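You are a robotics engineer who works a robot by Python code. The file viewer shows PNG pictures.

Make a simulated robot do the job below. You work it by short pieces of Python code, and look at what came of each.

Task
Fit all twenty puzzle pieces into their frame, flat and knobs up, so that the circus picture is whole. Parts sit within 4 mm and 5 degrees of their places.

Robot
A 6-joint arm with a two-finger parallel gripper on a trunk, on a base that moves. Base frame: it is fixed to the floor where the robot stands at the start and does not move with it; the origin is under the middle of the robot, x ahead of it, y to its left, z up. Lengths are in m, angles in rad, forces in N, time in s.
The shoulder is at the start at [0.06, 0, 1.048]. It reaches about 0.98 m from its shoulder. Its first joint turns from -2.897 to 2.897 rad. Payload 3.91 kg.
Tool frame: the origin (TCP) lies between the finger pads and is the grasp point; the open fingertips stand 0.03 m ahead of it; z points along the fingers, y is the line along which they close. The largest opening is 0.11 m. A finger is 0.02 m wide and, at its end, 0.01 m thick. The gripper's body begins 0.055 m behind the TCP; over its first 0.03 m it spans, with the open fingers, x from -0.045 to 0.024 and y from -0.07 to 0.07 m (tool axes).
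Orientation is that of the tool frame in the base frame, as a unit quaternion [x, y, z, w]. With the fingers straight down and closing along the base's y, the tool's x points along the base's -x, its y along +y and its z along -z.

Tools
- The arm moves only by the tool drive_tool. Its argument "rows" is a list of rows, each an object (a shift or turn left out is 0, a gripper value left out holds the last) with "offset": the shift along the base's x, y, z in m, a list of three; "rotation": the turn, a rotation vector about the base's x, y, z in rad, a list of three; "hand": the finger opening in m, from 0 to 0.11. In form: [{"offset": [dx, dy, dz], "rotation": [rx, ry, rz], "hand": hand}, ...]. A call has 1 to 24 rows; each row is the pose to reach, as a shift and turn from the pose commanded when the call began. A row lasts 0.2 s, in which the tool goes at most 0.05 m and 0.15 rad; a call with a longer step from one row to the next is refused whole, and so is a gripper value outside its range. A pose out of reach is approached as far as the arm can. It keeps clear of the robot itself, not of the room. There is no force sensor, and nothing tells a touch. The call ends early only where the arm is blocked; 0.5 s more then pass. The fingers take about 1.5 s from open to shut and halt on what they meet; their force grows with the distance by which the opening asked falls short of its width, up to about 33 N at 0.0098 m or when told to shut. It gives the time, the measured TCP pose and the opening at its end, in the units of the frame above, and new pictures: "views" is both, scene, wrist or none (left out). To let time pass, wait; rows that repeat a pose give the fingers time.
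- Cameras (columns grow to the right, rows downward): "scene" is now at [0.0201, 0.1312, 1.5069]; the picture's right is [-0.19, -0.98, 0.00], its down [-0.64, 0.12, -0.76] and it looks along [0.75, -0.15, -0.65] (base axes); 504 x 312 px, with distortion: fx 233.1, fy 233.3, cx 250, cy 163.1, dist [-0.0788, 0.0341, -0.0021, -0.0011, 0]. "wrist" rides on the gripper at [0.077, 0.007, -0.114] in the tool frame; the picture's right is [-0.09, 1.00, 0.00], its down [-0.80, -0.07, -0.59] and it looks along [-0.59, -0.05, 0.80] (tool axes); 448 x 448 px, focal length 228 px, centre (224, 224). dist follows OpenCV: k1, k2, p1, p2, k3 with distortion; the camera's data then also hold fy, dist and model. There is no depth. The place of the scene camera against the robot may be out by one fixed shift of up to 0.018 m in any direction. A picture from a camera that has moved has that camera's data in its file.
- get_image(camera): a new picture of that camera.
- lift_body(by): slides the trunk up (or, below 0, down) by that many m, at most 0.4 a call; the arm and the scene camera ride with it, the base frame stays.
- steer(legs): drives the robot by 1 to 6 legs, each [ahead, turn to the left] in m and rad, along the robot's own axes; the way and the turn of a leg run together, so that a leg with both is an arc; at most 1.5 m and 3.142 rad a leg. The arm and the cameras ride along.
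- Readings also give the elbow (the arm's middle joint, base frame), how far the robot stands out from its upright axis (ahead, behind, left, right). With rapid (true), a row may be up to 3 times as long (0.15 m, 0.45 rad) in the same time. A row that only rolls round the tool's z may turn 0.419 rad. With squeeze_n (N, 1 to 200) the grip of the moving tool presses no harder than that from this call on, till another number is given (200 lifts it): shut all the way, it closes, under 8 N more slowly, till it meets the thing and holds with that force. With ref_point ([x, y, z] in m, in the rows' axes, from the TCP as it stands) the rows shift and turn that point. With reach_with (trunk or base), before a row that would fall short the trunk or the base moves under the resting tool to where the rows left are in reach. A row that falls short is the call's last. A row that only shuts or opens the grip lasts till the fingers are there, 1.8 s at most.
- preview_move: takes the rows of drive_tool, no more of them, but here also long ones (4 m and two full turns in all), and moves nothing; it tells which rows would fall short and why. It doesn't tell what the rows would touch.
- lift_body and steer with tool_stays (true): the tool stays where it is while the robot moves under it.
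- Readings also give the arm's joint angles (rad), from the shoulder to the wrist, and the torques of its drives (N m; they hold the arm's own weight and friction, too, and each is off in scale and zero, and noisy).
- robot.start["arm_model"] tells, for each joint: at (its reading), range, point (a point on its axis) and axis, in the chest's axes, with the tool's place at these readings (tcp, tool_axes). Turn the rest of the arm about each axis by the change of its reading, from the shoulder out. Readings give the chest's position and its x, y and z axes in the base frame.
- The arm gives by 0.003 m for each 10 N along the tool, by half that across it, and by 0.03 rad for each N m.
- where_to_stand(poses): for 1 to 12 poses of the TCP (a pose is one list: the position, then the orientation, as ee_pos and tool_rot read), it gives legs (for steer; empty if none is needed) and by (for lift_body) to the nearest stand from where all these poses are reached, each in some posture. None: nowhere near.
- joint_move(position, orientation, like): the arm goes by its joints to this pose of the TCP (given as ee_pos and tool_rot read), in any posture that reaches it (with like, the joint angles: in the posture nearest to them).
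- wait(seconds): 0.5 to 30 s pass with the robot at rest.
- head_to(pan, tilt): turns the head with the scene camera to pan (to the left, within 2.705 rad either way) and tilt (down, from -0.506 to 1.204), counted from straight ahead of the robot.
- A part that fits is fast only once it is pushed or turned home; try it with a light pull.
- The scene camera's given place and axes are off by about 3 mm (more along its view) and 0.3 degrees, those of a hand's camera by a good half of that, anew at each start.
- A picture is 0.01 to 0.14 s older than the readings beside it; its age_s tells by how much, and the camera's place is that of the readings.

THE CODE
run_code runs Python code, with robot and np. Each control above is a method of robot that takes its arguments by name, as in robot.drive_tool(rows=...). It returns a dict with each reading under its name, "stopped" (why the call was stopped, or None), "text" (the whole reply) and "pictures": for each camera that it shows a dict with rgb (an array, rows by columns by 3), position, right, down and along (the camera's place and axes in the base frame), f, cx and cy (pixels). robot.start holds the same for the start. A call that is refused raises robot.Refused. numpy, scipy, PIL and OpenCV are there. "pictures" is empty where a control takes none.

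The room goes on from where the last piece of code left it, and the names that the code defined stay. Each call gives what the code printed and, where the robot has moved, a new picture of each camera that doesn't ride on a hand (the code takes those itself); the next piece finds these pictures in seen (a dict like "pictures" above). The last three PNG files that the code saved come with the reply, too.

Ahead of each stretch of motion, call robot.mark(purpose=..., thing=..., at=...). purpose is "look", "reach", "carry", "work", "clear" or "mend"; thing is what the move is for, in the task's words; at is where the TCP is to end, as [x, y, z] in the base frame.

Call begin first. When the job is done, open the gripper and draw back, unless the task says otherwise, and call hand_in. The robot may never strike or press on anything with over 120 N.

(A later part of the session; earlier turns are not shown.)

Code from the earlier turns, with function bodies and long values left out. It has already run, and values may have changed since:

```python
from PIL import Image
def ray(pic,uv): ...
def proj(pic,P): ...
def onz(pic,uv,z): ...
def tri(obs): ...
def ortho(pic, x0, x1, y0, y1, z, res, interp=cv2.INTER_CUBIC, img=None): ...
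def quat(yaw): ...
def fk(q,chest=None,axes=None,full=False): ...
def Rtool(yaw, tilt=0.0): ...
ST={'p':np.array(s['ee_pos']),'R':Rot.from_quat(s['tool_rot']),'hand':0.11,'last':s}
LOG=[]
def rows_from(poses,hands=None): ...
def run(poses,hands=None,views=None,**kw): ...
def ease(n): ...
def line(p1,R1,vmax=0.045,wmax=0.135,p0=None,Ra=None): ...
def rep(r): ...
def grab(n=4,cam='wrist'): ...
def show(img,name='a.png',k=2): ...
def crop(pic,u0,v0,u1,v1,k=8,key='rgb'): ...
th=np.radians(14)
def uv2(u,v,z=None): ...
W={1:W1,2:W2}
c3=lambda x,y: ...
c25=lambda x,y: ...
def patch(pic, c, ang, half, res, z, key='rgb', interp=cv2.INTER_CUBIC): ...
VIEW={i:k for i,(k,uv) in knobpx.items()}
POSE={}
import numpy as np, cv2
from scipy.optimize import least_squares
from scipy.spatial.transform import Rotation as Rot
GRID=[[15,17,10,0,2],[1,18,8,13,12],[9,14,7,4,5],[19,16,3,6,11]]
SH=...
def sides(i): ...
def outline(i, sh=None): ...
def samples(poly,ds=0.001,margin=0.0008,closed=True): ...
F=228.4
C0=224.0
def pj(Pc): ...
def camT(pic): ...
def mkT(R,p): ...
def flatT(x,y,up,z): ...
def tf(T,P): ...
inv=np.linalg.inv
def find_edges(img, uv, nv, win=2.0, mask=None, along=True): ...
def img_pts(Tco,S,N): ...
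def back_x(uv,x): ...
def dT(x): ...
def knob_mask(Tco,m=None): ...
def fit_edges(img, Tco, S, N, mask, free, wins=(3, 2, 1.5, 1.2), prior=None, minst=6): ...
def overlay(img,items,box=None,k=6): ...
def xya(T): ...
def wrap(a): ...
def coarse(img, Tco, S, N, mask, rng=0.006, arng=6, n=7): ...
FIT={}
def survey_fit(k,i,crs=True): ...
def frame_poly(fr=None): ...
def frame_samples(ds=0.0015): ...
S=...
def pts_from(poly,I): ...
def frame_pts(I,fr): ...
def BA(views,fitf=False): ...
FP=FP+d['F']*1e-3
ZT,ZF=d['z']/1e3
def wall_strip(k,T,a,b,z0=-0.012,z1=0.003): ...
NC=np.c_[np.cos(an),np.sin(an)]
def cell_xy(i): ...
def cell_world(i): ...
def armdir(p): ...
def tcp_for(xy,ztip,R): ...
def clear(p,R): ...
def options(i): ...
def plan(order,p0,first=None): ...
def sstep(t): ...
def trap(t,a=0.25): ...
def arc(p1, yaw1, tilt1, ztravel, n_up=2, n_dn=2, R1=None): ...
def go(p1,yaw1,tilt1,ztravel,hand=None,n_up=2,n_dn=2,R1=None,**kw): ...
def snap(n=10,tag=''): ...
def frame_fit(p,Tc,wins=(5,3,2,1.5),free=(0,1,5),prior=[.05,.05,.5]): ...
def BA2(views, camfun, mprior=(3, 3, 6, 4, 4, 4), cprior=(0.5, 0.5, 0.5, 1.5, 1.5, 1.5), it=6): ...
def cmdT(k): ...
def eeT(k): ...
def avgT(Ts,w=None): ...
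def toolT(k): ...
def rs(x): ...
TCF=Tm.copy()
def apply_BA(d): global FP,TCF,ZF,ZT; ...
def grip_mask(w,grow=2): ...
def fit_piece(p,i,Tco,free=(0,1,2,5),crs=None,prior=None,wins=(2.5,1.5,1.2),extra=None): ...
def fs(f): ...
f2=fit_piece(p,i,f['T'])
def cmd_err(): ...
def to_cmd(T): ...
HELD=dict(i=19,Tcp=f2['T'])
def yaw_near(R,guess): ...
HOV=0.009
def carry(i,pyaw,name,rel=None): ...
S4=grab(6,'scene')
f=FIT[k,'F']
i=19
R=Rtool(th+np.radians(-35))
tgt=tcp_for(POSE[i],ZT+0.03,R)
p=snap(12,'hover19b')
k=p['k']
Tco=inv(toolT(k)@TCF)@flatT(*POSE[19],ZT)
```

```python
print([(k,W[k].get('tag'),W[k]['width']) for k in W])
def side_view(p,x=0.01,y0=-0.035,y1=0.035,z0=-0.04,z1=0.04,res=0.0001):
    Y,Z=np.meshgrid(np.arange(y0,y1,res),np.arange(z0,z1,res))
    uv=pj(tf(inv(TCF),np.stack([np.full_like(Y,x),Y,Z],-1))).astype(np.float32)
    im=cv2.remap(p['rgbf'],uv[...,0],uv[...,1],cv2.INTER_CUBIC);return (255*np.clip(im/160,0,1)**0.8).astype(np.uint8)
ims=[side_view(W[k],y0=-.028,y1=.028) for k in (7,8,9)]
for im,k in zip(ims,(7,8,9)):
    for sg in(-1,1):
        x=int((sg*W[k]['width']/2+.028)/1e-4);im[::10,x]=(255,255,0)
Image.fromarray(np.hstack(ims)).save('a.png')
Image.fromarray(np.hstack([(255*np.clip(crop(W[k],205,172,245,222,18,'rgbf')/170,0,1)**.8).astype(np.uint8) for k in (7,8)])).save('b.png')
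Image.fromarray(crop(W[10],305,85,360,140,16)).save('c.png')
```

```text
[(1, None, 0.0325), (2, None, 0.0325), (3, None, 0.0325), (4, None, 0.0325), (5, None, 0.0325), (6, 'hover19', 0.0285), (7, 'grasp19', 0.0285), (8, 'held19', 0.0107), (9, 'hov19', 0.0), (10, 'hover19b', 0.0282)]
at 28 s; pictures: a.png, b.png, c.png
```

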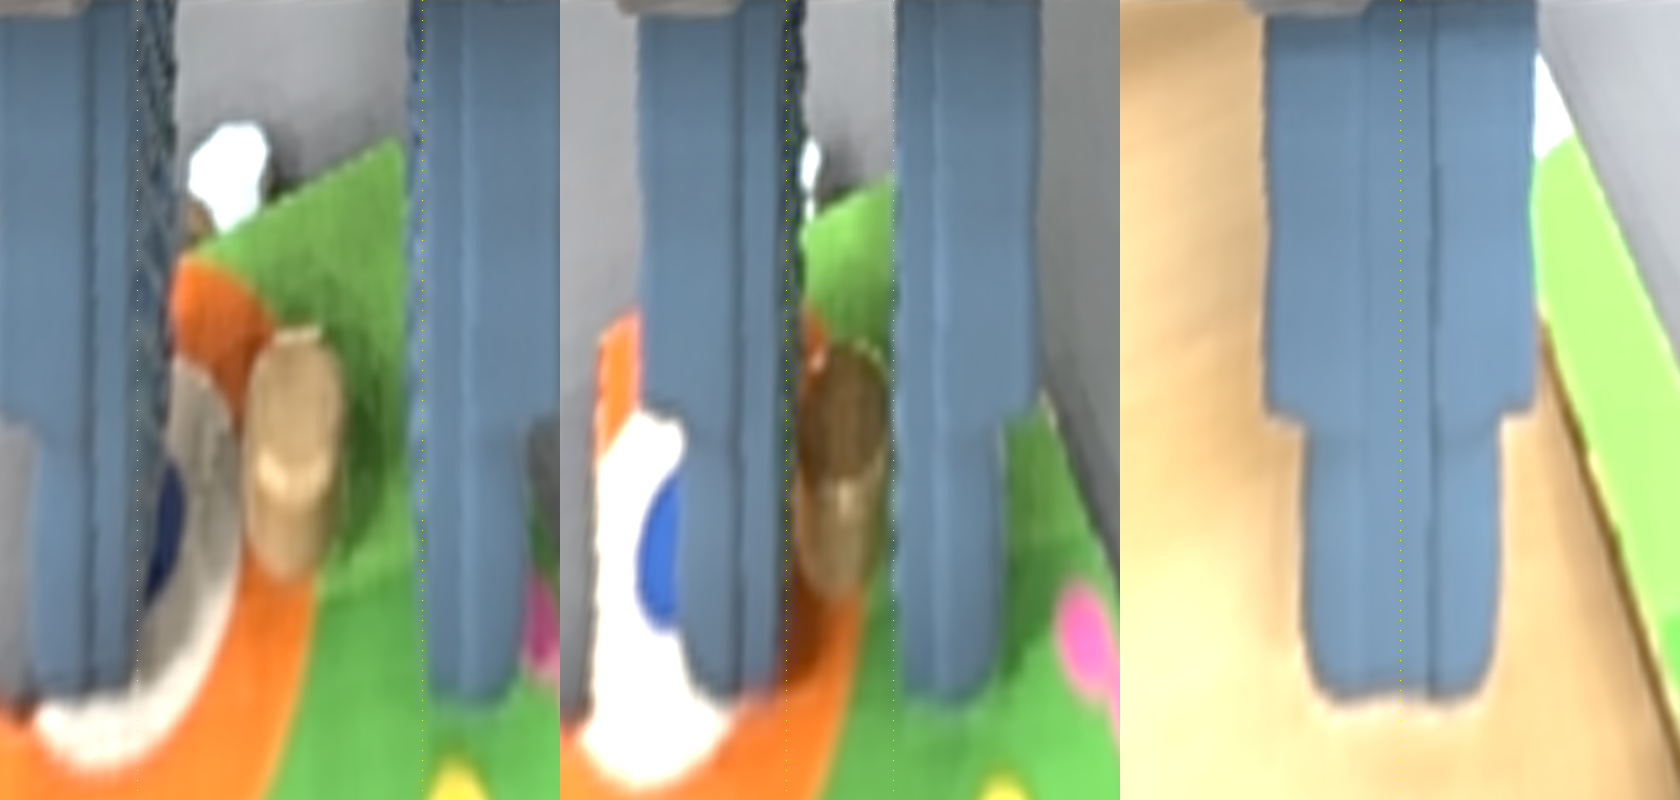

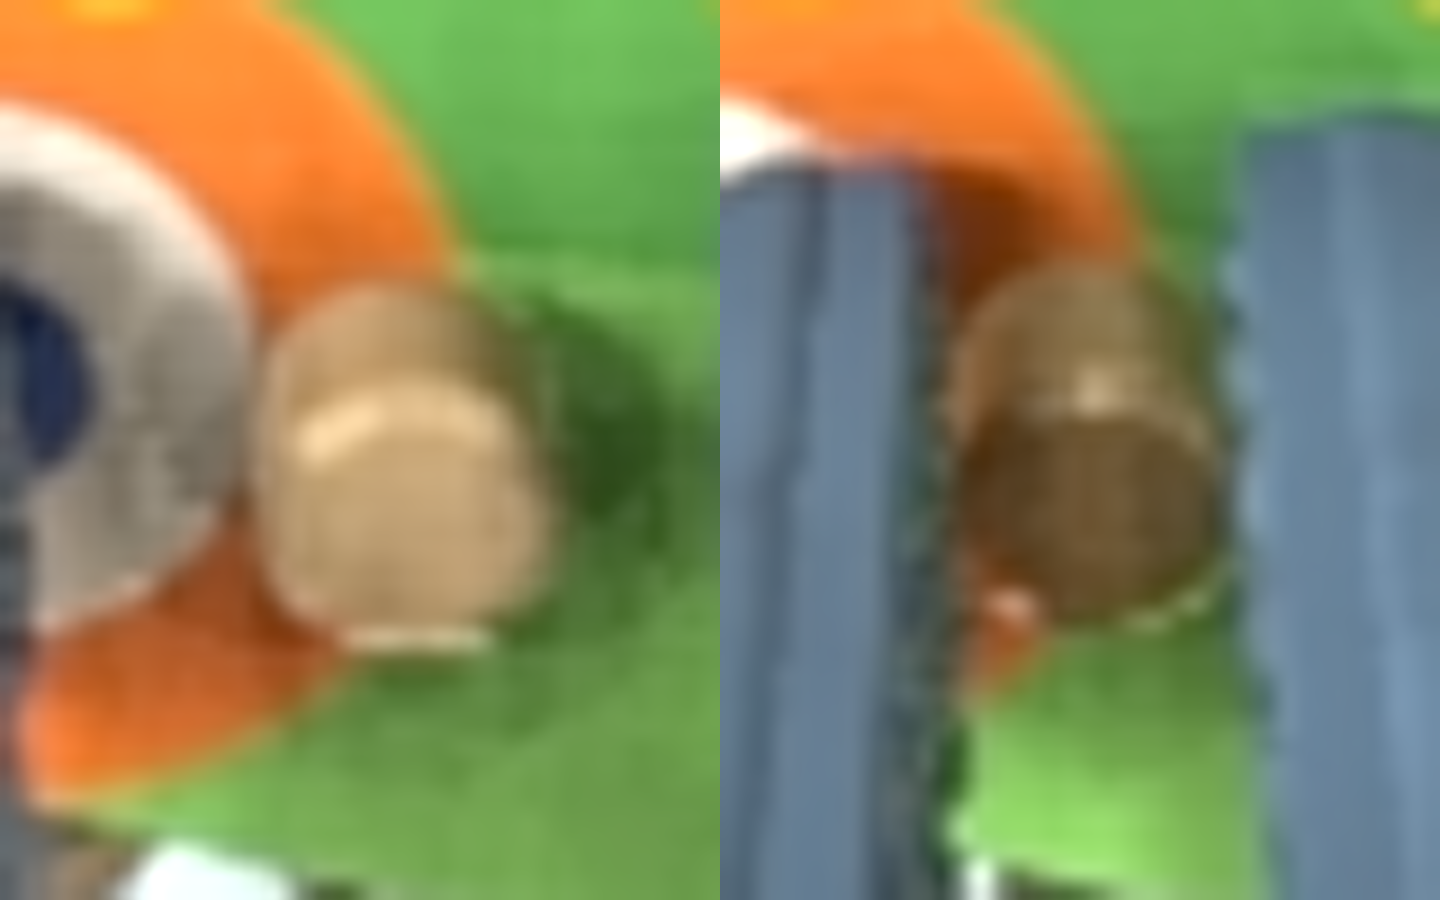

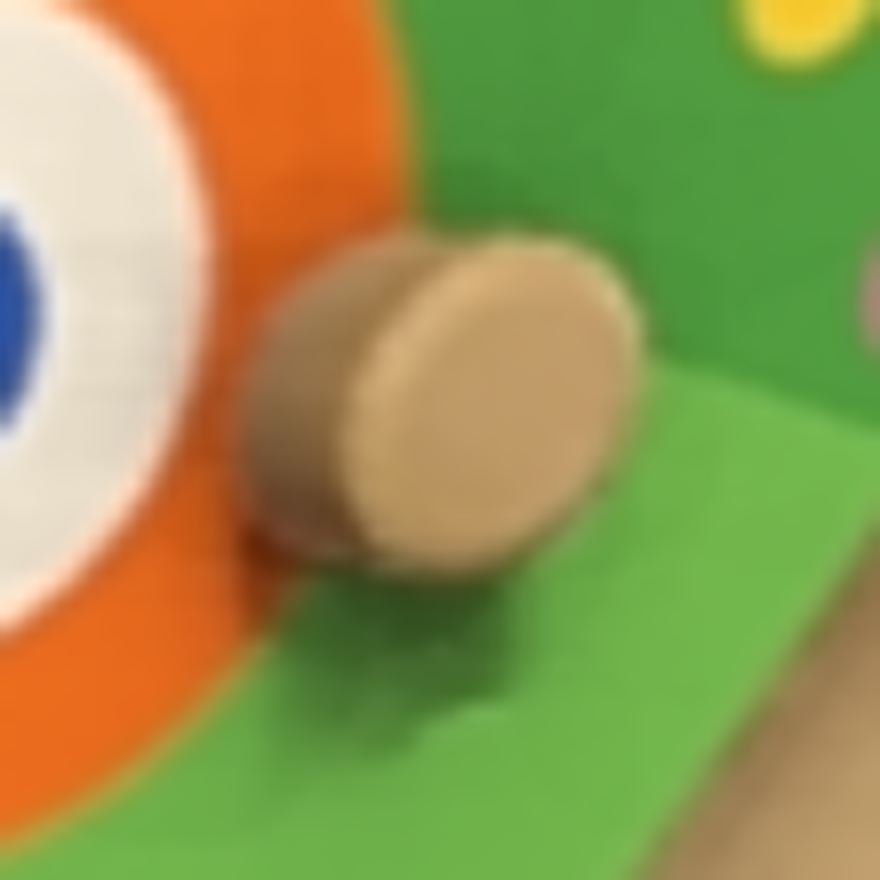

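```python
def multi_fit(p,objs,Tc0,wins=(3,2,1.5,1.2),prior=(.5,.5,.5,3,3,3),mask=None,bprior=5.0):
    # objs: list of (S3 world pts, N2 world normals); fits the camera pose; prior = 1/sigma (mm, 0.01 rad)
    S=np.vstack([o[0] for o in objs]);N=np.vstack([o[1] for o in objs]);ok=tf(inv(Tc0),S)[:,2]>0.04;S,N=S[ok],N[ok]
    c=Tc0[:3,3]+Tc0[:3,2]*0.16;Tw=mkT(np.eye(3),c)
    m=grip_mask(p['width']) if mask is None else mask
    f=fit_edges(p['rgbf'],inv(Tc0)@Tw,S-c,N,m,range(6),wins=wins,prior=list(prior))
    if f: f['Tc']=Tw@inv(f['T'])
    return f
def wobj(T,S,N): return tf(T,S),(N@T[:2,:2].T)
SF,NF,IF=frame_samples()
for k in (6,7,8):
    p=W[k];Tc0=toolT(k)@TCF;ob=[wobj(flatT(*FP,ZF),SF,NF)]+[wobj(flatT(*POSE[j],ZT),*samples(outline(j))[:2]) for j in (13,18)]
    f=multi_fit(p,ob,Tc0);Tt=f['Tc']@inv(TCF)
    print(k,fs(f),((Tt[:3,3]-p['cmd'][0])*1000).round(2),np.degrees((Rot.from_matrix(Tt[:3,:3])*p['cmd'][1].inv()).as_rotvec()).round(2),f['sd'].round(2))
dif=np.clip(128+(W[8]['rgbf']-W[7]['rgbf'])*3,0,255).astype(np.uint8)
show(dif[:290],'a.png',3)
for L in LOG[-6:]: print(L['time'],L['joint torques'],L['joint angles'])
```

```text
6 n 600 inl 0.92 mad 0.19 bias -0.06 [-0.57  0.75  1.06] [-0.12  0.32  0.22] [0.09 0.03 0.07 0.07 0.08 0.02 0.02]
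7 n 481 inl 0.96 mad 0.17 bias -0.12 [-1.66  1.07  0.85] [-0.02  0.33  0.26] [0.11 0.03 0.13 0.1  0.09 0.02 0.03]
8 n 483 inl 0.94 mad 0.17 bias -0.12 [-1.3   0.69  1.31] [0.04 0.24 0.29] [0.11 0.03 0.12 0.1  0.09 0.02 0.03]
16.1 [0.73, -11.15, 0.43, -4.52, -0.15, 0.11, 0.08] [0.197, 0.164, 0.0, 2.429, -0.007, 0.55, -0.201]
19.1 [0.92, -15.22, 0.6, -2.03, 0.03, -0.01, 0.11] [-0.106, 0.412, 0.0, 2.398, -0.003, 0.335, 1.407]
19.8 [1.53, -16.48, 0.66, -2.49, 0.01, 0.04, 0.06] [-0.106, 0.459, 0.0, 2.409, -0.003, 0.276, 1.407]
21.2 [1.25, -15.28, 0.64, -2.28, -0.03, 0.07, 0.08] [-0.106, 0.457, 0.0, 2.409, -0.002, 0.278, 1.405]
25.1 [0.7, -19.46, 0.56, -3.0, -0.02, -0.07, 0.16] [-0.963, 0.541, 0.0, 2.142, -0.021, 0.463, 0.595]
28.0 [0.5, -15.3, 0.7, -3.01, -0.14, -0.03, 0.18] [-0.106, 0.384, 0.0, 2.403, -0.003, 0.361, 0.712]
at 28 s; pictures: a.png
```

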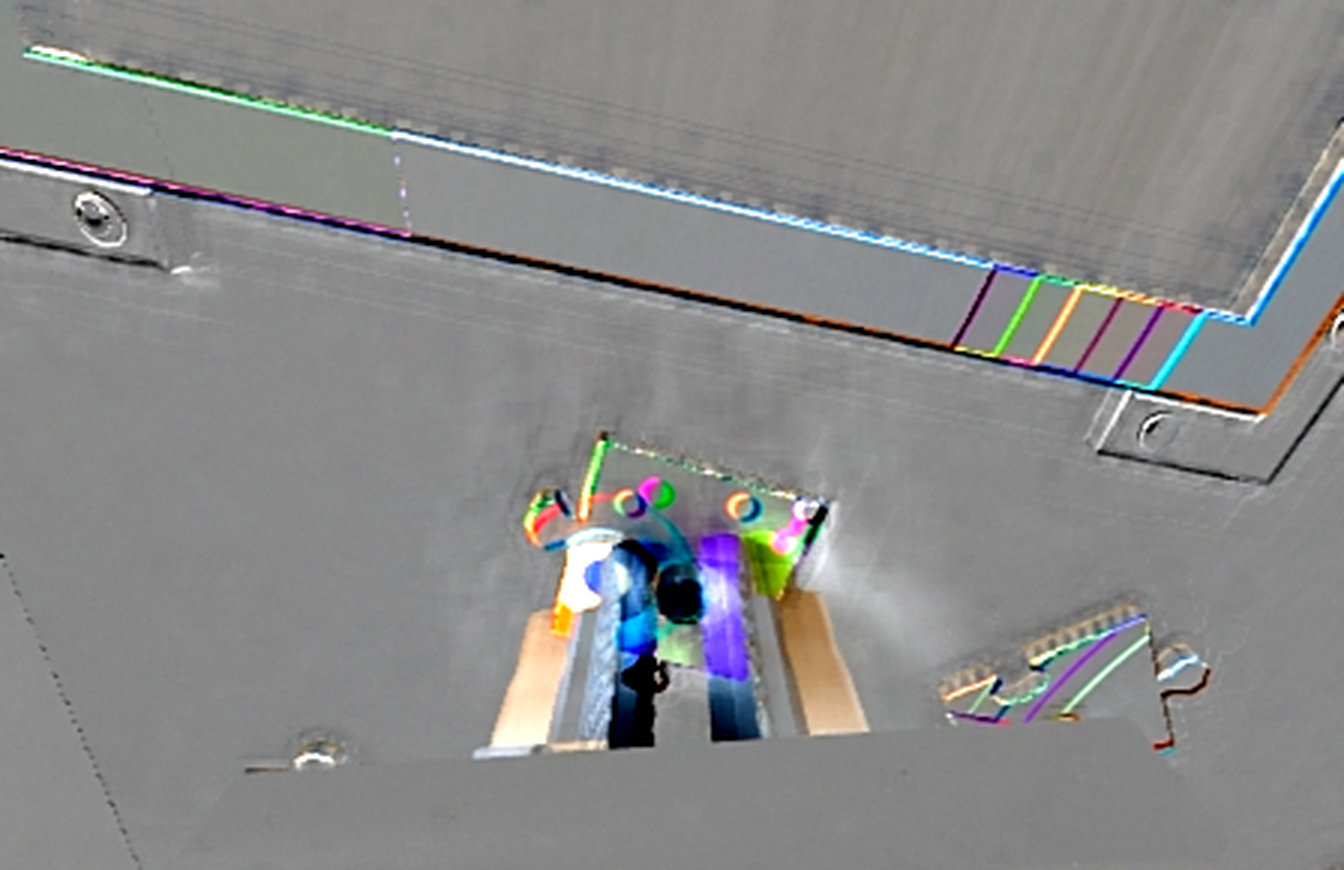

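```python
p=W[10];a=SH['a']/1000
Kmat=np.array([[F,0,C0],[0,F,C0],[0,0,1]])
ok,rv,tv=cv2.solvePnP(np.array([(-a,-a,0),(a,-a,0),(a,a,0),(-a,a,0)]),np.array([c3(1138,267),c3(958,128),c3(815,387),c3(989,482)]),Kmat,None,flags=cv2.SOLVEPNP_IPPE)
f=fit_piece(p,19,mkT(Rot.from_rotvec(rv.ravel()),tv.ravel()),free=range(6));print(fs(f),f['sd'].round(2))
T19c=f['T'];S_,N_,_=samples(outline(19))
m=grip_mask(p['width']).astype(np.uint8)
def body_mask(m,Tco,i,grow=2):
    m=m.astype(np.uint8);o=outline(i);mm=np.zeros_like(m)
    for z in (0,-0.003,-0.006): cv2.fillPoly(mm,[(pj(tf(Tco,np.c_[o,np.full(len(o),z)]))*16).astype(np.int32)],1,8,4)
    if grow: mm=cv2.dilate(mm,np.ones((2*grow+1,2*grow+1),np.uint8))
    return (m|mm)>0
ob=[wobj(flatT(*FP,ZF),SF,NF)]+[wobj(flatT(*POSE[j],ZT),*samples(outline(j))[:2]) for j in (18,17,5)]
g=multi_fit(p,ob,toolT(10)@TCF,mask=body_mask(m,T19c,19));print(fs(g))
Tt=g['Tc']@inv(TCF);print(((Tt[:3,3]-p['cmd'][0])*1000).round(2),np.degrees((Rot.from_matrix(Tt[:3,:3])*p['cmd'][1].inv()).as_rotvec()).round(2))
T19=g['Tc']@T19c;print(T19.round(4),'tilt',np.degrees(np.arccos(T19[2,2])),np.degrees(xya(T19)[2]-th))
print('bottom corners z-ZF',(tf(T19,np.c_[outline(19),np.full(len(outline(19)),-0.006)])[:,2]-ZF).round(4).min())
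print('in frame',(inv(flatT(*FP,ZF))@T19)[:3,3])
Image.fromarray(overlay(p['rgbf'],[(pj(tf(f['T'],outline(19))),(255,0,255),'poly'),(pj(tf(f['T'],np.c_[0.006*NC,np.full(40,0.012)])),(0,0,255),'poly'),(pj(tf(f['T'],np.c_[0.006*NC,np.full(40,0.004)])),(0,255,255),'poly')],k=8)).save('a.png')
```

```text
n 239 inl 0.88 mad 0.23 bias 0.02 [0.16 0.07 0.33 0.45 0.36 0.17 0.08]
n 730 inl 0.98 mad 0.13 bias 0.08
[-0.04  0.6   1.01] [-0.08  0.47  0.15]
[[-0.8001  0.5986 -0.0387  0.6834]
 [-0.5953 -0.7844  0.1743  0.0835]
 [ 0.074   0.1625  0.9839  0.8148]
 [ 0.      0.      0.      1.    ]] tilt 10.28344577347652 -66.65065481047807
bottom corners z-ZF -0.0066
in frame [0.12763244 0.01508313 0.00552551]
at 28 s; pictures: a.png
```

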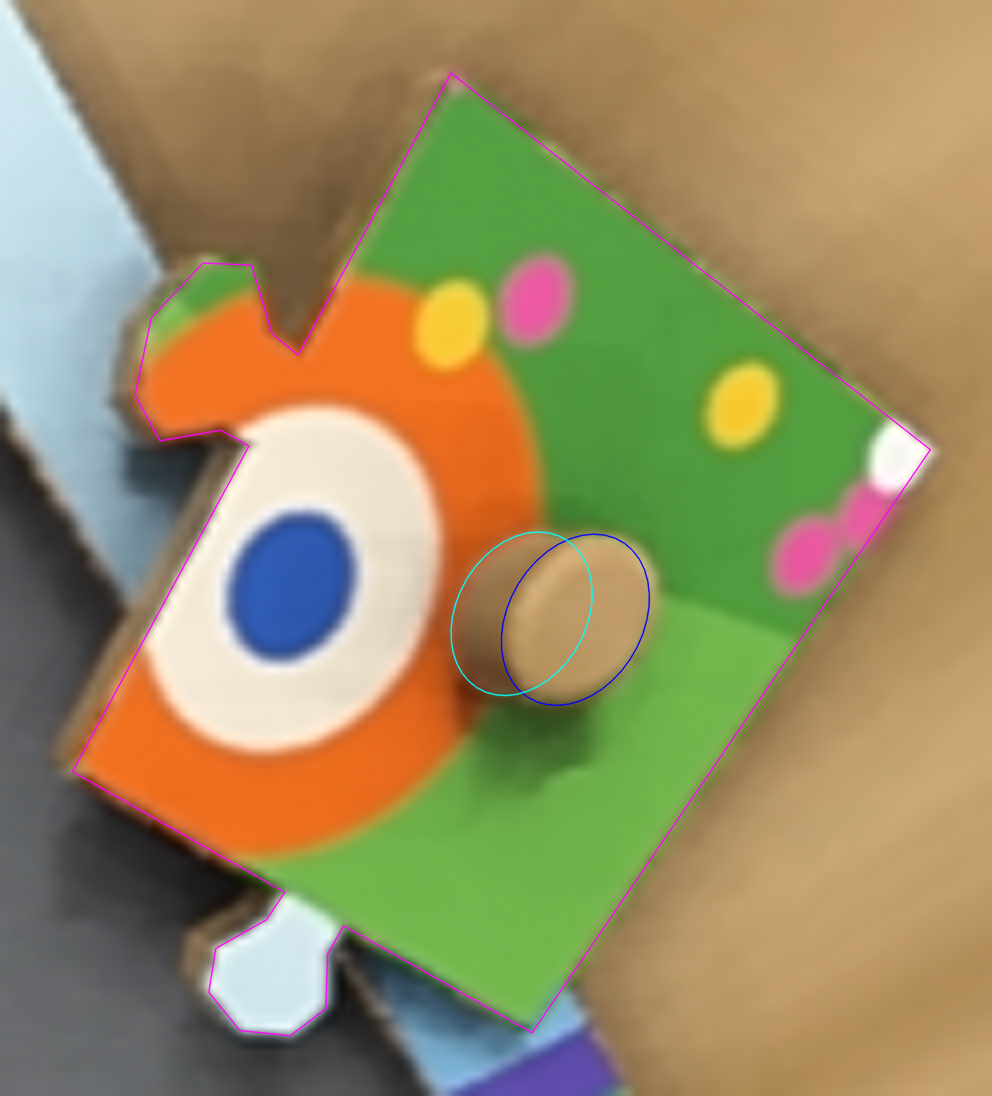

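```python
nrm=T19[:3,2];Rl=Rot.from_rotvec(np.cross([0,0,1],nrm)/np.linalg.norm(np.cross([0,0,1],nrm))*np.arccos(nrm[2]))*Rtool(th+np.radians(-35))
Tg=mkT(Rl,T19[:3,3]+nrm*(0.030+0.0012));p1,R1=to_cmd(Tg)
pre=p1+nrm*0.018
robot.mark(purpose='mend',thing='puzzle piece with the ball, regrip on the rim',at=p1.tolist())
ps=line(pre,R1,vmax=0.03,wmax=0.06)
ps+=[(pre+(p1-pre)*x,R1) for x in (0.45,0.85,1.0)]
print(np.round([x[0] for x in ps],4))
r=run(ps);rep(r)
p=snap(10,'grasp19b')
f=fit_piece(p,19,inv(toolT(p['k'])@TCF)@T19,prior=[0,0,0.3,0]);print(fs(f),((TCF@f['T'])[:3,3]*1000).round(2),f['sd'].round(2));fa=f
Image.fromarray(overlay(p['rgbf'],[(pj(tf(f['T'],outline(19))),(255,0,255),'poly')],box=(140,110,310,260),k=6)).save('a.png')
```

```text
[[0.6988 0.0098 0.8652]
 [0.694  0.0335 0.8644]
 [0.6888 0.0594 0.8636]
 [0.684  0.0831 0.8628]
 [0.6823 0.0917 0.8625]
 [0.6826 0.0903 0.8545]
 [0.6828 0.089  0.8474]
 [0.6829 0.0886 0.8448]]
t 29.9 pos [0.6822, 0.089, 0.8464] err mm [-0.7  0.4  1.6] rot err deg [-0.05  0.14  0.25] w 0.0281 q [-0.435, 0.496, 0.0, 2.295, -0.372, 0.457, 1.381] tau [1.57, -15.56, 0.39, -1.53, -0.23, 0.38, 0.06] chest [0.3142, -0.1304, 1.0479]
n 171 inl 0.78 mad 0.25 bias 0.00 [ 1.24 -1.87 30.92] [0.09 0.19 0.41 0.19 0.09]
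at 30 s; pictures: scene, a.png
```

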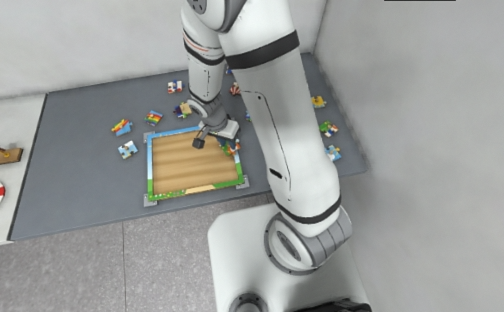

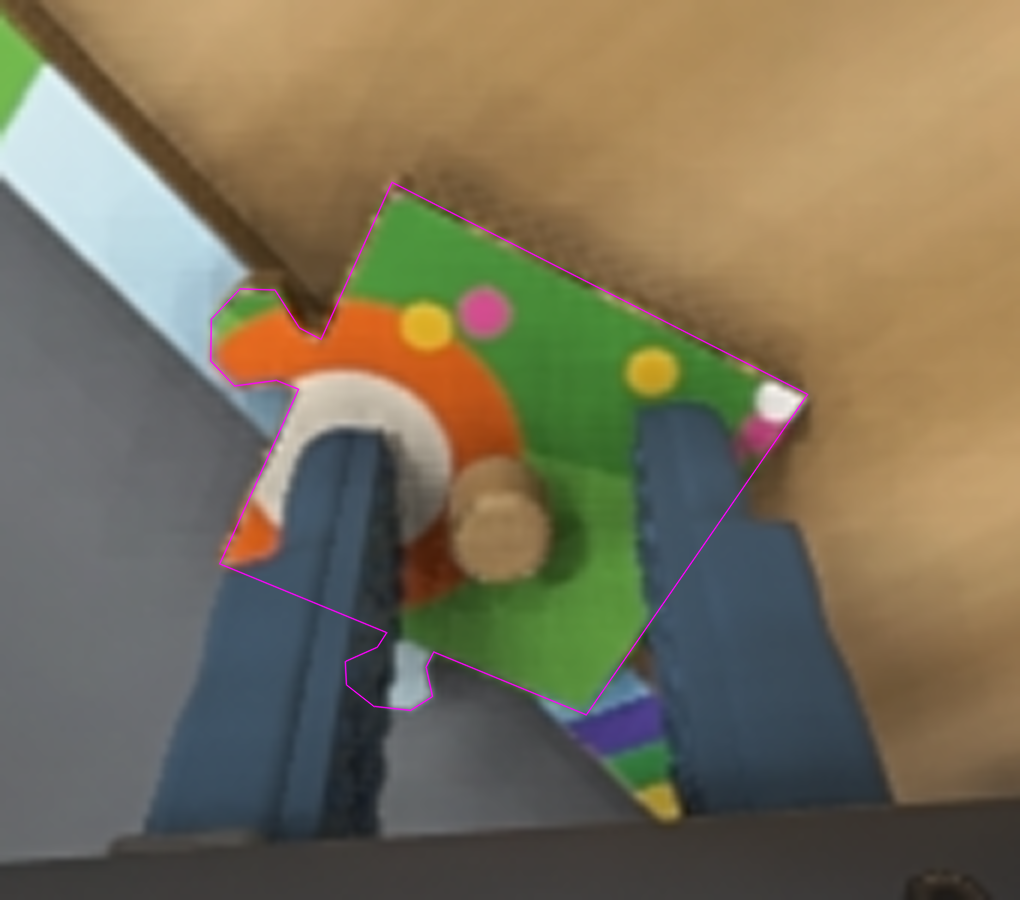

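```python
def rv_deg(T): return np.degrees(Rot.from_matrix(T[:3,:3]).as_rotvec()).round(2)
def inhand(p,i,T0,**kw):
    f=fit_piece(p,i,T0,free=range(6),**kw)
    if f is None: print('no fit');return None
    T=TCF@f['T'];n=T[:3,2]
    print(' in hand',fs(f),(T[:3,3]*1000).round(2),'normal',np.degrees(n[:2]).round(2),'ang %.2f'%np.degrees(np.arctan2(T[1,1],T[0,1])));return f
def camfit(p,Tcp,i,loose=()):
    ob=[wobj(flatT(*FP,ZF),SF,NF)]+[wobj(flatT(*POSE[j],ZT),*samples(outline(j))[:2]) for j in loose]
    g=multi_fit(p,ob,toolT(p['k'])@TCF,mask=body_mask(grip_mask(p['width']),Tcp,i))
    Tt=g['Tc']@inv(TCF);print(' cam',fs(g),((Tt[:3,3]-p['cmd'][0])*1000).round(2),np.degrees((Rot.from_matrix(Tt[:3,:3])*p['cmd'][1].inv()).as_rotvec()).round(2));return g
fa=inhand(p,19,fa['T']);g=camfit(p,fa['T'],19);print((g['Tc']@fa['T'])[:3,3]-T19[:3,3],rv_deg(inv(T19)@g['Tc']@fa['T']))
r=run([(ST['p'],ST['R'])],[0.0],squeeze_n=4);rep(r)
p=snap(10,'held19b')
T0=fa['T'].copy();T0=inv(TCF)@mkT(np.eye(3),[0,0.0015,0])@TCF@T0
fb=inhand(p,19,T0);g=camfit(p,fb['T'],19)
Image.fromarray(overlay(p['rgbf'],[(pj(tf(fb['T'],outline(19))),(255,0,255),'poly')],box=(140,110,310,260),k=6)).save('a.png')
```

```text
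in hand n 170 inl 0.87 mad 0.25 bias 0.06 [ 0.45 -2.32 32.11] normal [ 0.09 -2.51] ang -148.23
 cam n 235 inl 0.98 mad 0.18 bias 0.01 [-0.14  2.52  1.97] [-0.16  0.24  0.35]
[-6.37123708e-04  2.10642734e-05  6.54131073e-04] [-1.25  2.09  0.37]
t 32.4 pos [0.6824, 0.0889, 0.8465] err mm [-0.5  0.3  1.7] rot err deg [0.18 0.1  0.28] w 0.0114 q [-0.433, 0.494, 0.0, 2.297, -0.368, 0.452, 1.375] tau [1.45, -16.36, 0.61, -2.68, -0.15, 0.03, 0.08] chest [0.3143, -0.1305, 1.0478]
 in hand n 158 inl 0.85 mad 0.23 bias 0.01 [ 0.4  -0.28 31.89] normal [-0.77 -0.3 ] ang -147.75
 cam n 230 inl 0.96 mad 0.12 bias -0.01 [-0.1   1.81  1.67] [0.15 0.16 0.24]
at 32 s; pictures: scene, a.png
```

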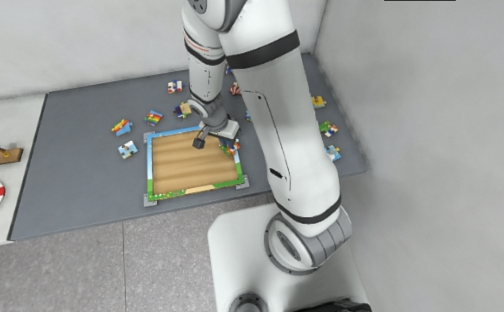

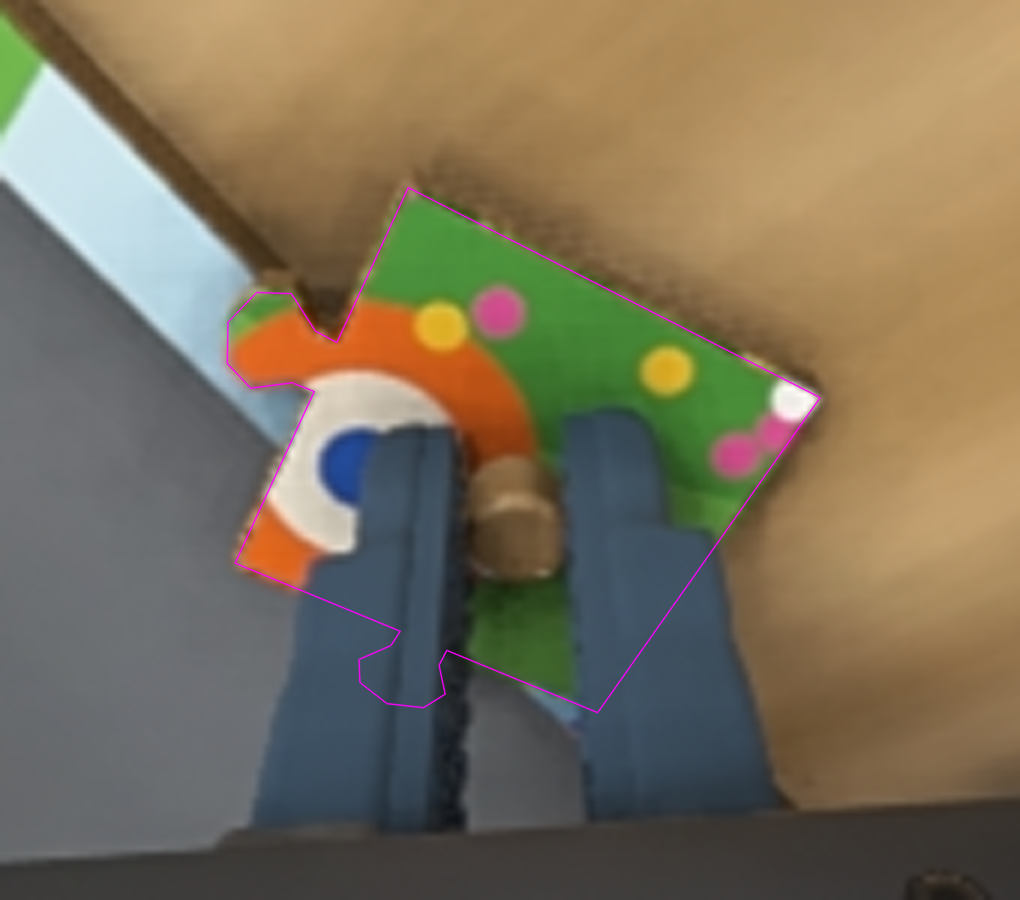

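```python
r=run([(ST['p']+[0,0,z],ST['R']) for z in (0.004,0.008)]);rep(r)
p=snap(6,'lift19');fc=inhand(p,19,fb['T'])
r=robot.wait(seconds=1.5);ST['last']=r;rep(r)
p2=snap(6,'lift19w');fd=inhand(p2,19,fc['T'])
Image.fromarray(np.hstack([overlay(q['rgbf'],[(pj(tf(fb['T'],outline(19))),(255,0,255),'poly')],box=(160,120,300,250),k=6) for q in (p,p2)])).save('a.png')
```

```text
t 33.2 pos [0.6825, 0.0888, 0.8536] err mm [-0.4  0.2  0.8] rot err deg [0.18 0.1  0.28] w 0.0117 q [-0.431, 0.473, 0.0, 2.3, -0.356, 0.469, 1.361] tau [1.21, -16.1, 0.13, -3.03, -0.07, 0.18, 0.06] chest [0.3143, -0.1305, 1.0478]
 in hand n 157 inl 0.85 mad 0.24 bias -0.02 [ 0.52 -0.38 31.54] normal [-0.94 -1.12] ang -147.96
t 34.7 pos [0.6827, 0.0889, 0.8535] err mm [-0.2  0.3  0.7] rot err deg [0.18 0.1  0.28] w 0.0117 q [-0.431, 0.473, 0.0, 2.299, -0.356, 0.469, 1.36] tau [0.98, -16.87, 0.66, -2.72, -0.12, 0.18, 0.11] chest [0.3144, -0.1305, 1.0478]
 in hand n 157 inl 0.84 mad 0.22 bias -0.00 [ 0.44 -0.43 31.64] normal [-0.7  -1.33] ang -148.03
at 35 s; pictures: scene, a.png
```

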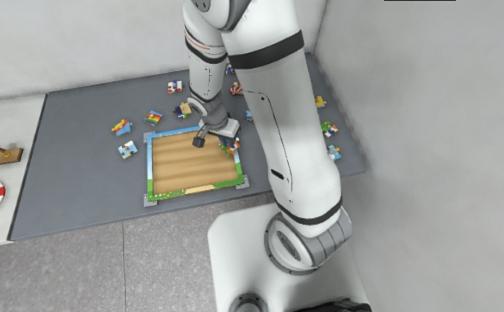

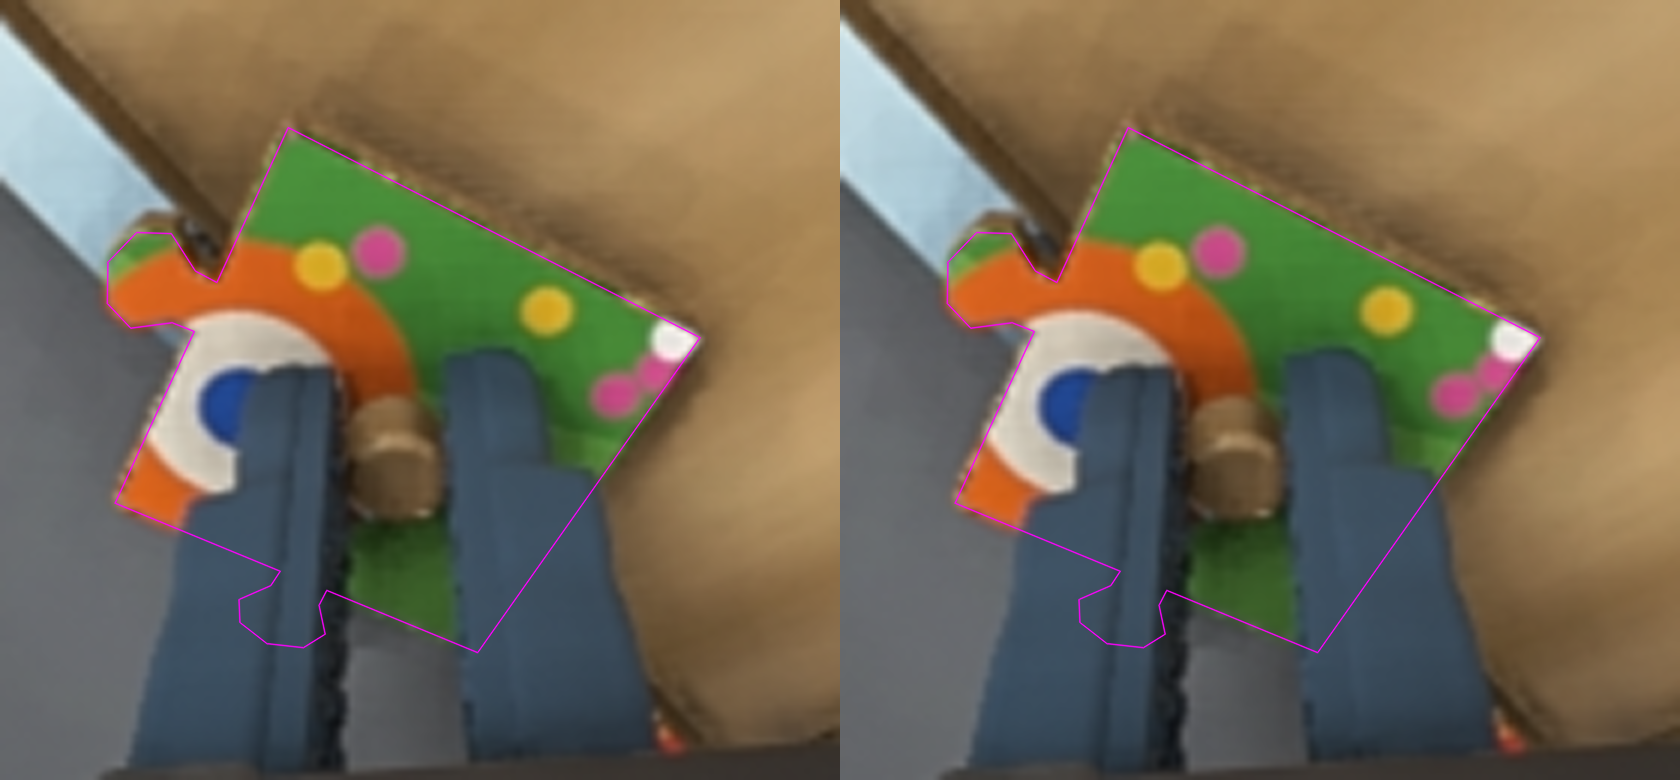

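```python
def level_in_hand(Tcp,tilt):
    # set the piece's normal to the one it had at the grasp
    T=TCF@Tcp;n=Rtool(0,np.radians(tilt)).inv().apply([0,0,1]);c=np.cross(T[:3,2],n)
    T2=T.copy();T2[:3,:3]=Rot.from_rotvec(c).as_matrix()@T[:3,:3];return inv(TCF)@T2
fe=fit_piece(p2,19,level_in_hand(fd['T'],0));print(fs(fe),((TCF@fe['T'])[:3,3]*1000).round(2))
HELD=dict(i=19,Tcp=fe['T'])
r=carry(19,32,'puzzle piece with the ball (bottom-left corner)')
p=snap(12,'hov19');k=p['k']
f=inhand(p,19,HELD['Tcp']);g=camfit(p,f['T'],19)
f4=fit_piece(p,19,HELD['Tcp']);print(fs(f4),((TCF@f4['T'])[:3,3]*1000).round(2))
for ff in (f,f4):
    T=inv(flatT(*FP,ZF))@g['Tc']@ff['T'];print('rel',((T[:3,3]-np.r_[cell_xy(19),0])*1000).round(2),rv_deg(T))
Image.fromarray(overlay(p['rgbf'],[(pj(tf(f['T'],outline(19))),(255,0,255),'poly'),(pj(tf(inv(g['Tc'])@flatT(*FP,ZF),SF)),(255,0,0),'pts')],box=(0,0,448,270),k=3)).save('a.png')
```

```text
n 159 inl 0.86 mad 0.26 bias -0.10 [ 0.38 -0.4  31.46]
15 rows 
t 38.1 pos [0.5331, 0.289, 0.8498] err mm [-0.7 -0.5  1. ] rot err deg [ 0.18 -0.03  0.05] w 0.0117 q [-0.955, 0.543, 0.0, 2.147, -0.002, 0.449, 0.387] tau [0.82, -19.33, 0.74, -3.03, -0.12, -0.03, 0.16] chest [0.3143, -0.1305, 1.0478]
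 in hand n 148 inl 0.93 mad 0.11 bias -0.02 [ 0.21 -0.33 31.81] normal [-0.59 -1.66] ang -148.03
 cam n 313 inl 0.97 mad 0.11 bias 0.29 [-0.25  0.59  0.9 ] [ 0.14  0.16 -0.03]
n 156 inl 0.77 mad 0.24 bias -0.08 [ 0.09 -0.45 32.21]
rel [-0.26  0.55  8.6 ] [-1.37  1.25  0.3 ]
rel [-0.23  0.72  8.21] [ 0.02  0.16 -0.08]
at 38 s; pictures: scene, a.png
```

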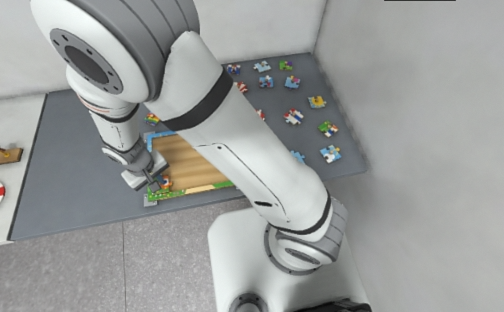

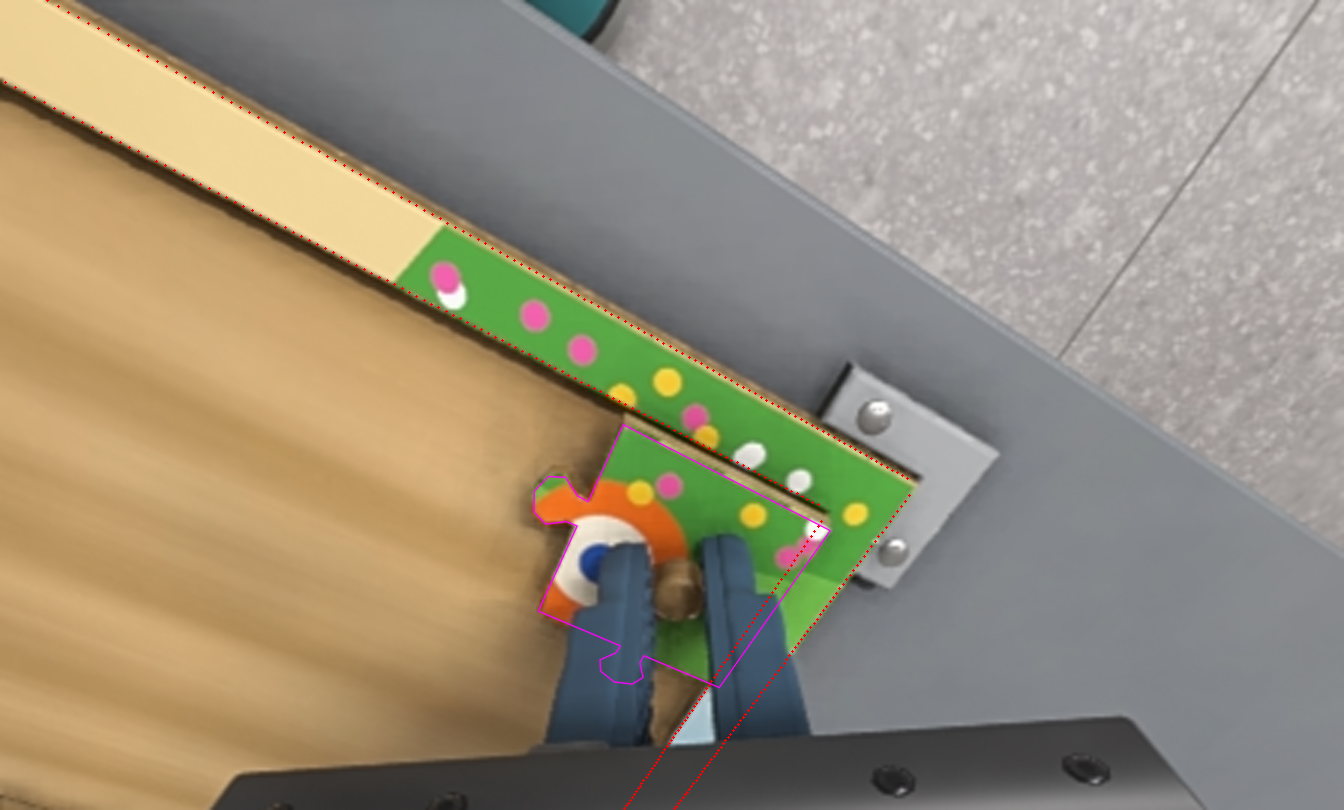

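```python
lib3=r'''
def fit_edges(img,Tco,S,N,mask,free,wins=(3,2,1.5,1.2),prior=None,minst=6,B=None,bprior=3.0,W0=None):
    free=list(free);T0=Tco.copy();x=np.zeros(len(free)+1);B=np.ones(len(S)) if B is None else B;W0=np.ones(len(S)) if W0 is None else W0
    scl=np.array([1e-3]*3+[1e-2]*3)[free]
    def Tof(x):
        f=np.zeros(6);f[free]=x[:-1]*scl;return T0@dT(f)
    for win in wins:
        uv,nv=img_pts(Tof(x),S,N)
        off,st=find_edges(img,uv+(x[-1]*B)[:,None]*nv,nv,win,mask)
        ok=st>minst
        if ok.sum()<12: return None
        E=(uv+(off+x[-1]*B)[:,None]*nv)[ok];n=nv[ok];Sk=S[ok];wt=np.minimum(st[ok]/25,1)*W0[ok];Bk=B[ok]
        def res(x): return (((pj(tf(Tof(x),Sk))-E)*n).sum(1)+x[-1]*Bk)
        pr=np.r_[np.zeros(len(free)) if prior is None else prior,bprior]
        def rho(x):
            r=res(x);c=0.3*max(win,1.2)
            return np.r_[np.sign(r)*c*np.sqrt(np.log1p((r/c)**2))*wt,x*pr]
        sol=least_squares(rho,x,method='lm',diff_step=1e-4,x_scale=1.0);x=sol.x
    r=res(x)
    cov=np.linalg.pinv(sol.jac.T@sol.jac)*0.3**2*2
    return dict(T=Tof(x),bias=x[-1],n=int(ok.sum()),inl=float((np.abs(r)<0.6).mean()),mad=float(np.median(np.abs(r))),E=E,nv=n,ok=ok,wt=wt,r=r,B=Bk,sd=np.sqrt(np.diag(cov)))
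def print_edges(p,Tco,inside,mask):
    img=p['rgbf'];g=cv2.GaussianBlur(img,(0,0),0.8)
    gx=cv2.Sobel(g,cv2.CV_32F,1,0)/8;gy=cv2.Sobel(g,cv2.CV_32F,0,1)/8
    a=(gx*gx).sum(2);b=(gx*gy).sum(2);c=(gy*gy).sum(2);ang=0.5*np.arctan2(2*b,a-c)
    l1=np.sqrt((a+c)/2+np.sqrt(((a-c)/2)**2+b*b));l2=np.sqrt(np.maximum((a+c)/2-np.sqrt(((a-c)/2)**2+b*b),0))
    v,u=np.nonzero((l1>12)&(l2<0.3*l1)&inside&~mask);uv=np.c_[u,v].astype(float);nv=np.c_[np.cos(ang[v,u]),np.sin(ang[v,u])]
    sm=lambda im,q:cv2.remap(im,q[:,:1].astype(np.float32),q[:,1:].astype(np.float32),cv2.INTER_LINEAR)[:,0]
    if len(uv)==0: return np.zeros((0,2)),np.zeros((0,2))
    k=(l1[v,u]>=sm(l1,uv+nv))&(l1[v,u]>=sm(l1,uv-nv));uv,nv=uv[k],nv[k]
    c1=sm(img,uv+1.6*nv)+5;c2=sm(img,uv-1.6*nv)+5;nr=lambda c:c/np.linalg.norm(c,axis=1,keepdims=True)
    k=np.linalg.norm(nr(c1)-nr(c2),axis=1)>0.14;uv,nv=uv[k],nv[k]
    if len(uv)==0: return np.zeros((0,2)),np.zeros((0,2))
    off,st=find_edges(img,uv,nv,1.0);k=(st>10)&(np.abs(off)<0.9);uv=(uv+off[:,None]*nv)[k];nv=nv[k]
    Ti=inv(Tco)
    def bp(q):
        d=np.c_[(q-C0)/F,np.ones(len(q))]@Ti[:3,:3].T;return (Ti[:3,3]-d*(Ti[2,3]/d[:,2:]))[:,:2]
    S=bp(uv);T=bp(uv+0.1*np.c_[-nv[:,1],nv[:,0]])-S;T/=np.linalg.norm(T,axis=1,keepdims=True)
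    return S,np.c_[T[:,1],-T[:,0]]
def poly_mask(Tco,poly,erode=0):
    Pc=tf(Tco,poly);m=np.zeros((448,448),np.uint8);cv2.fillPoly(m,[(np.clip(pj(Pc),-1500,1500)*16).astype(np.int32)],1,8,4)
    if erode: m=cv2.erode(m,np.ones((2*erode+1,2*erode+1),np.uint8),borderValue=0)
    return m>0
def thin(S,N,ds=0.0008):
    seen=set();k=[]
    for j,s in enumerate(S):
        key=tuple(np.floor(s/ds).astype(int))
        if key not in seen: seen.add(key);k.append(j)
    return S[k],N[k]
def model(i):
    S,N,_=samples(outline(i));St,Nt=TEX[i]
    return np.vstack([S,St]),np.vstack([N,Nt]),np.r_[np.ones(len(S)),np.zeros(len(St))]
def fit_piece(p,i,Tco,free=(0,1,2,5),crs=None,prior=None,wins=(2.5,1.5,1.2),extra=None):
    S,N,B=model(i);m=knob_mask(Tco,grip_mask(p['width']))
    if extra is not None: m=m|extra
    if crs: Tco=coarse(p['rgbf'],Tco,S,N,m,*crs)
    return fit_edges(p['rgbf'],Tco,S,N,m,free,wins=wins,prior=prior,B=B,W0=np.where(B>0,0.8,1.0))
'''
open('lib3.py','w').write(lib3);exec(lib3)
KH=0.013;PITCH=0.05415
TEX={};tiles=[]
d,sd,cost=BA2((1,2,3,4,5,6),lambda k:toolT(k)@TCF,mprior=(.1,.1,.1,2,2,2),it=6)
CAM={k:toolT(k)@TCF@dT(d['m']*1e-3)@dT(d['c',k]*1e-3) for k in range(1,7)}
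for i in range(20):
    Ss=[];Ns=[]
    for k in ([VIEW[i]] if i not in(0,7,9,19) else {0:[2,1],7:[3,2],9:[3,2],19:[6,5]}[i]):
        pp=W[k];S,N,_=samples(outline(i));T=inv(CAM[k])@flatT(*(POSE[i]+d['p',i]*1e-3),ZT+d['z'][0]*1e-3);m=knob_mask(T,grip_mask(pp['width'],3))
        T=fit_edges(pp['rgbf'],T,S,N,m,(0,1,5),wins=(1.5,1.2))['T']
        a_,b_=print_edges(pp,T,poly_mask(T,outline(i),2),m);Ss.append(a_);Ns.append(b_)
    TEX[i]=thin(np.vstack(Ss),np.vstack(Ns))
for row in GRID:
    ts=[]
    for i in row:
        t=np.full((240,240,3),255,np.uint8);q=lambda P:(np.c_[P[:,0],-P[:,1]]*3000+120).astype(np.int32)
        cv2.polylines(t,[q(outline(i))],True,(0,0,0))
        for x in q(TEX[i][0]): cv2.circle(t,tuple(int(v) for v in x),1,(255,0,0),-1)
        ts.append(t)
    tiles.append(np.hstack(ts))
Image.fromarray(np.vstack(tiles)).save('a.png')
for kk in (8,11,12,13,14,15):
    print(kk,W[kk]['tag']);T0=f2['T'] if kk==8 else (fa['T'] if kk==11 else fb['T']);_=inhand(W[kk],19,T0);print('    sd',_['sd'].round(2))
```

```text
8 held19
 in hand n 313 inl 0.94 mad 0.13 bias 0.06 [-0.89 -0.36 33.56] normal [-0.26 -0.12] ang -157.86
    sd [0.05 0.13 0.27 0.59 0.68 0.27 0.07]
11 grasp19b
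 in hand n 308 inl 0.89 mad 0.13 bias -0.04 [ 0.54 -2.07 31.86] normal [-0.01 -0.88] ang -147.80
    sd [0.06 0.14 0.29 0.51 0.6  0.23 0.07]
12 held19b
 in hand n 327 inl 0.91 mad 0.14 bias -0.04 [ 0.69 -0.3  31.4 ] normal [-0.57 -0.45] ang -147.99
    sd [0.07 0.12 0.26 0.55 0.66 0.27 0.07]
13 lift19
 in hand n 324 inl 0.92 mad 0.14 bias -0.11 [ 0.7  -0.32 31.3 ] normal [-0.53 -0.69] ang -148.03
    sd [0.07 0.12 0.26 0.67 0.71 0.27 0.07]
14 lift19w
 in hand n 324 inl 0.91 mad 0.15 bias -0.08 [ 0.7  -0.34 31.29] normal [-0.49 -0.65] ang -148.00
    sd [0.07 0.12 0.26 0.65 0.7  0.27 0.07]
15 hov19
 in hand n 322 inl 0.89 mad 0.13 bias -0.14 [ 0.56 -0.32 31.54] normal [ 0.18 -0.46] ang -147.98
    sd [0.07 0.12 0.25 0.57 0.7  0.28 0.07]
at 38 s; pictures: a.png
```

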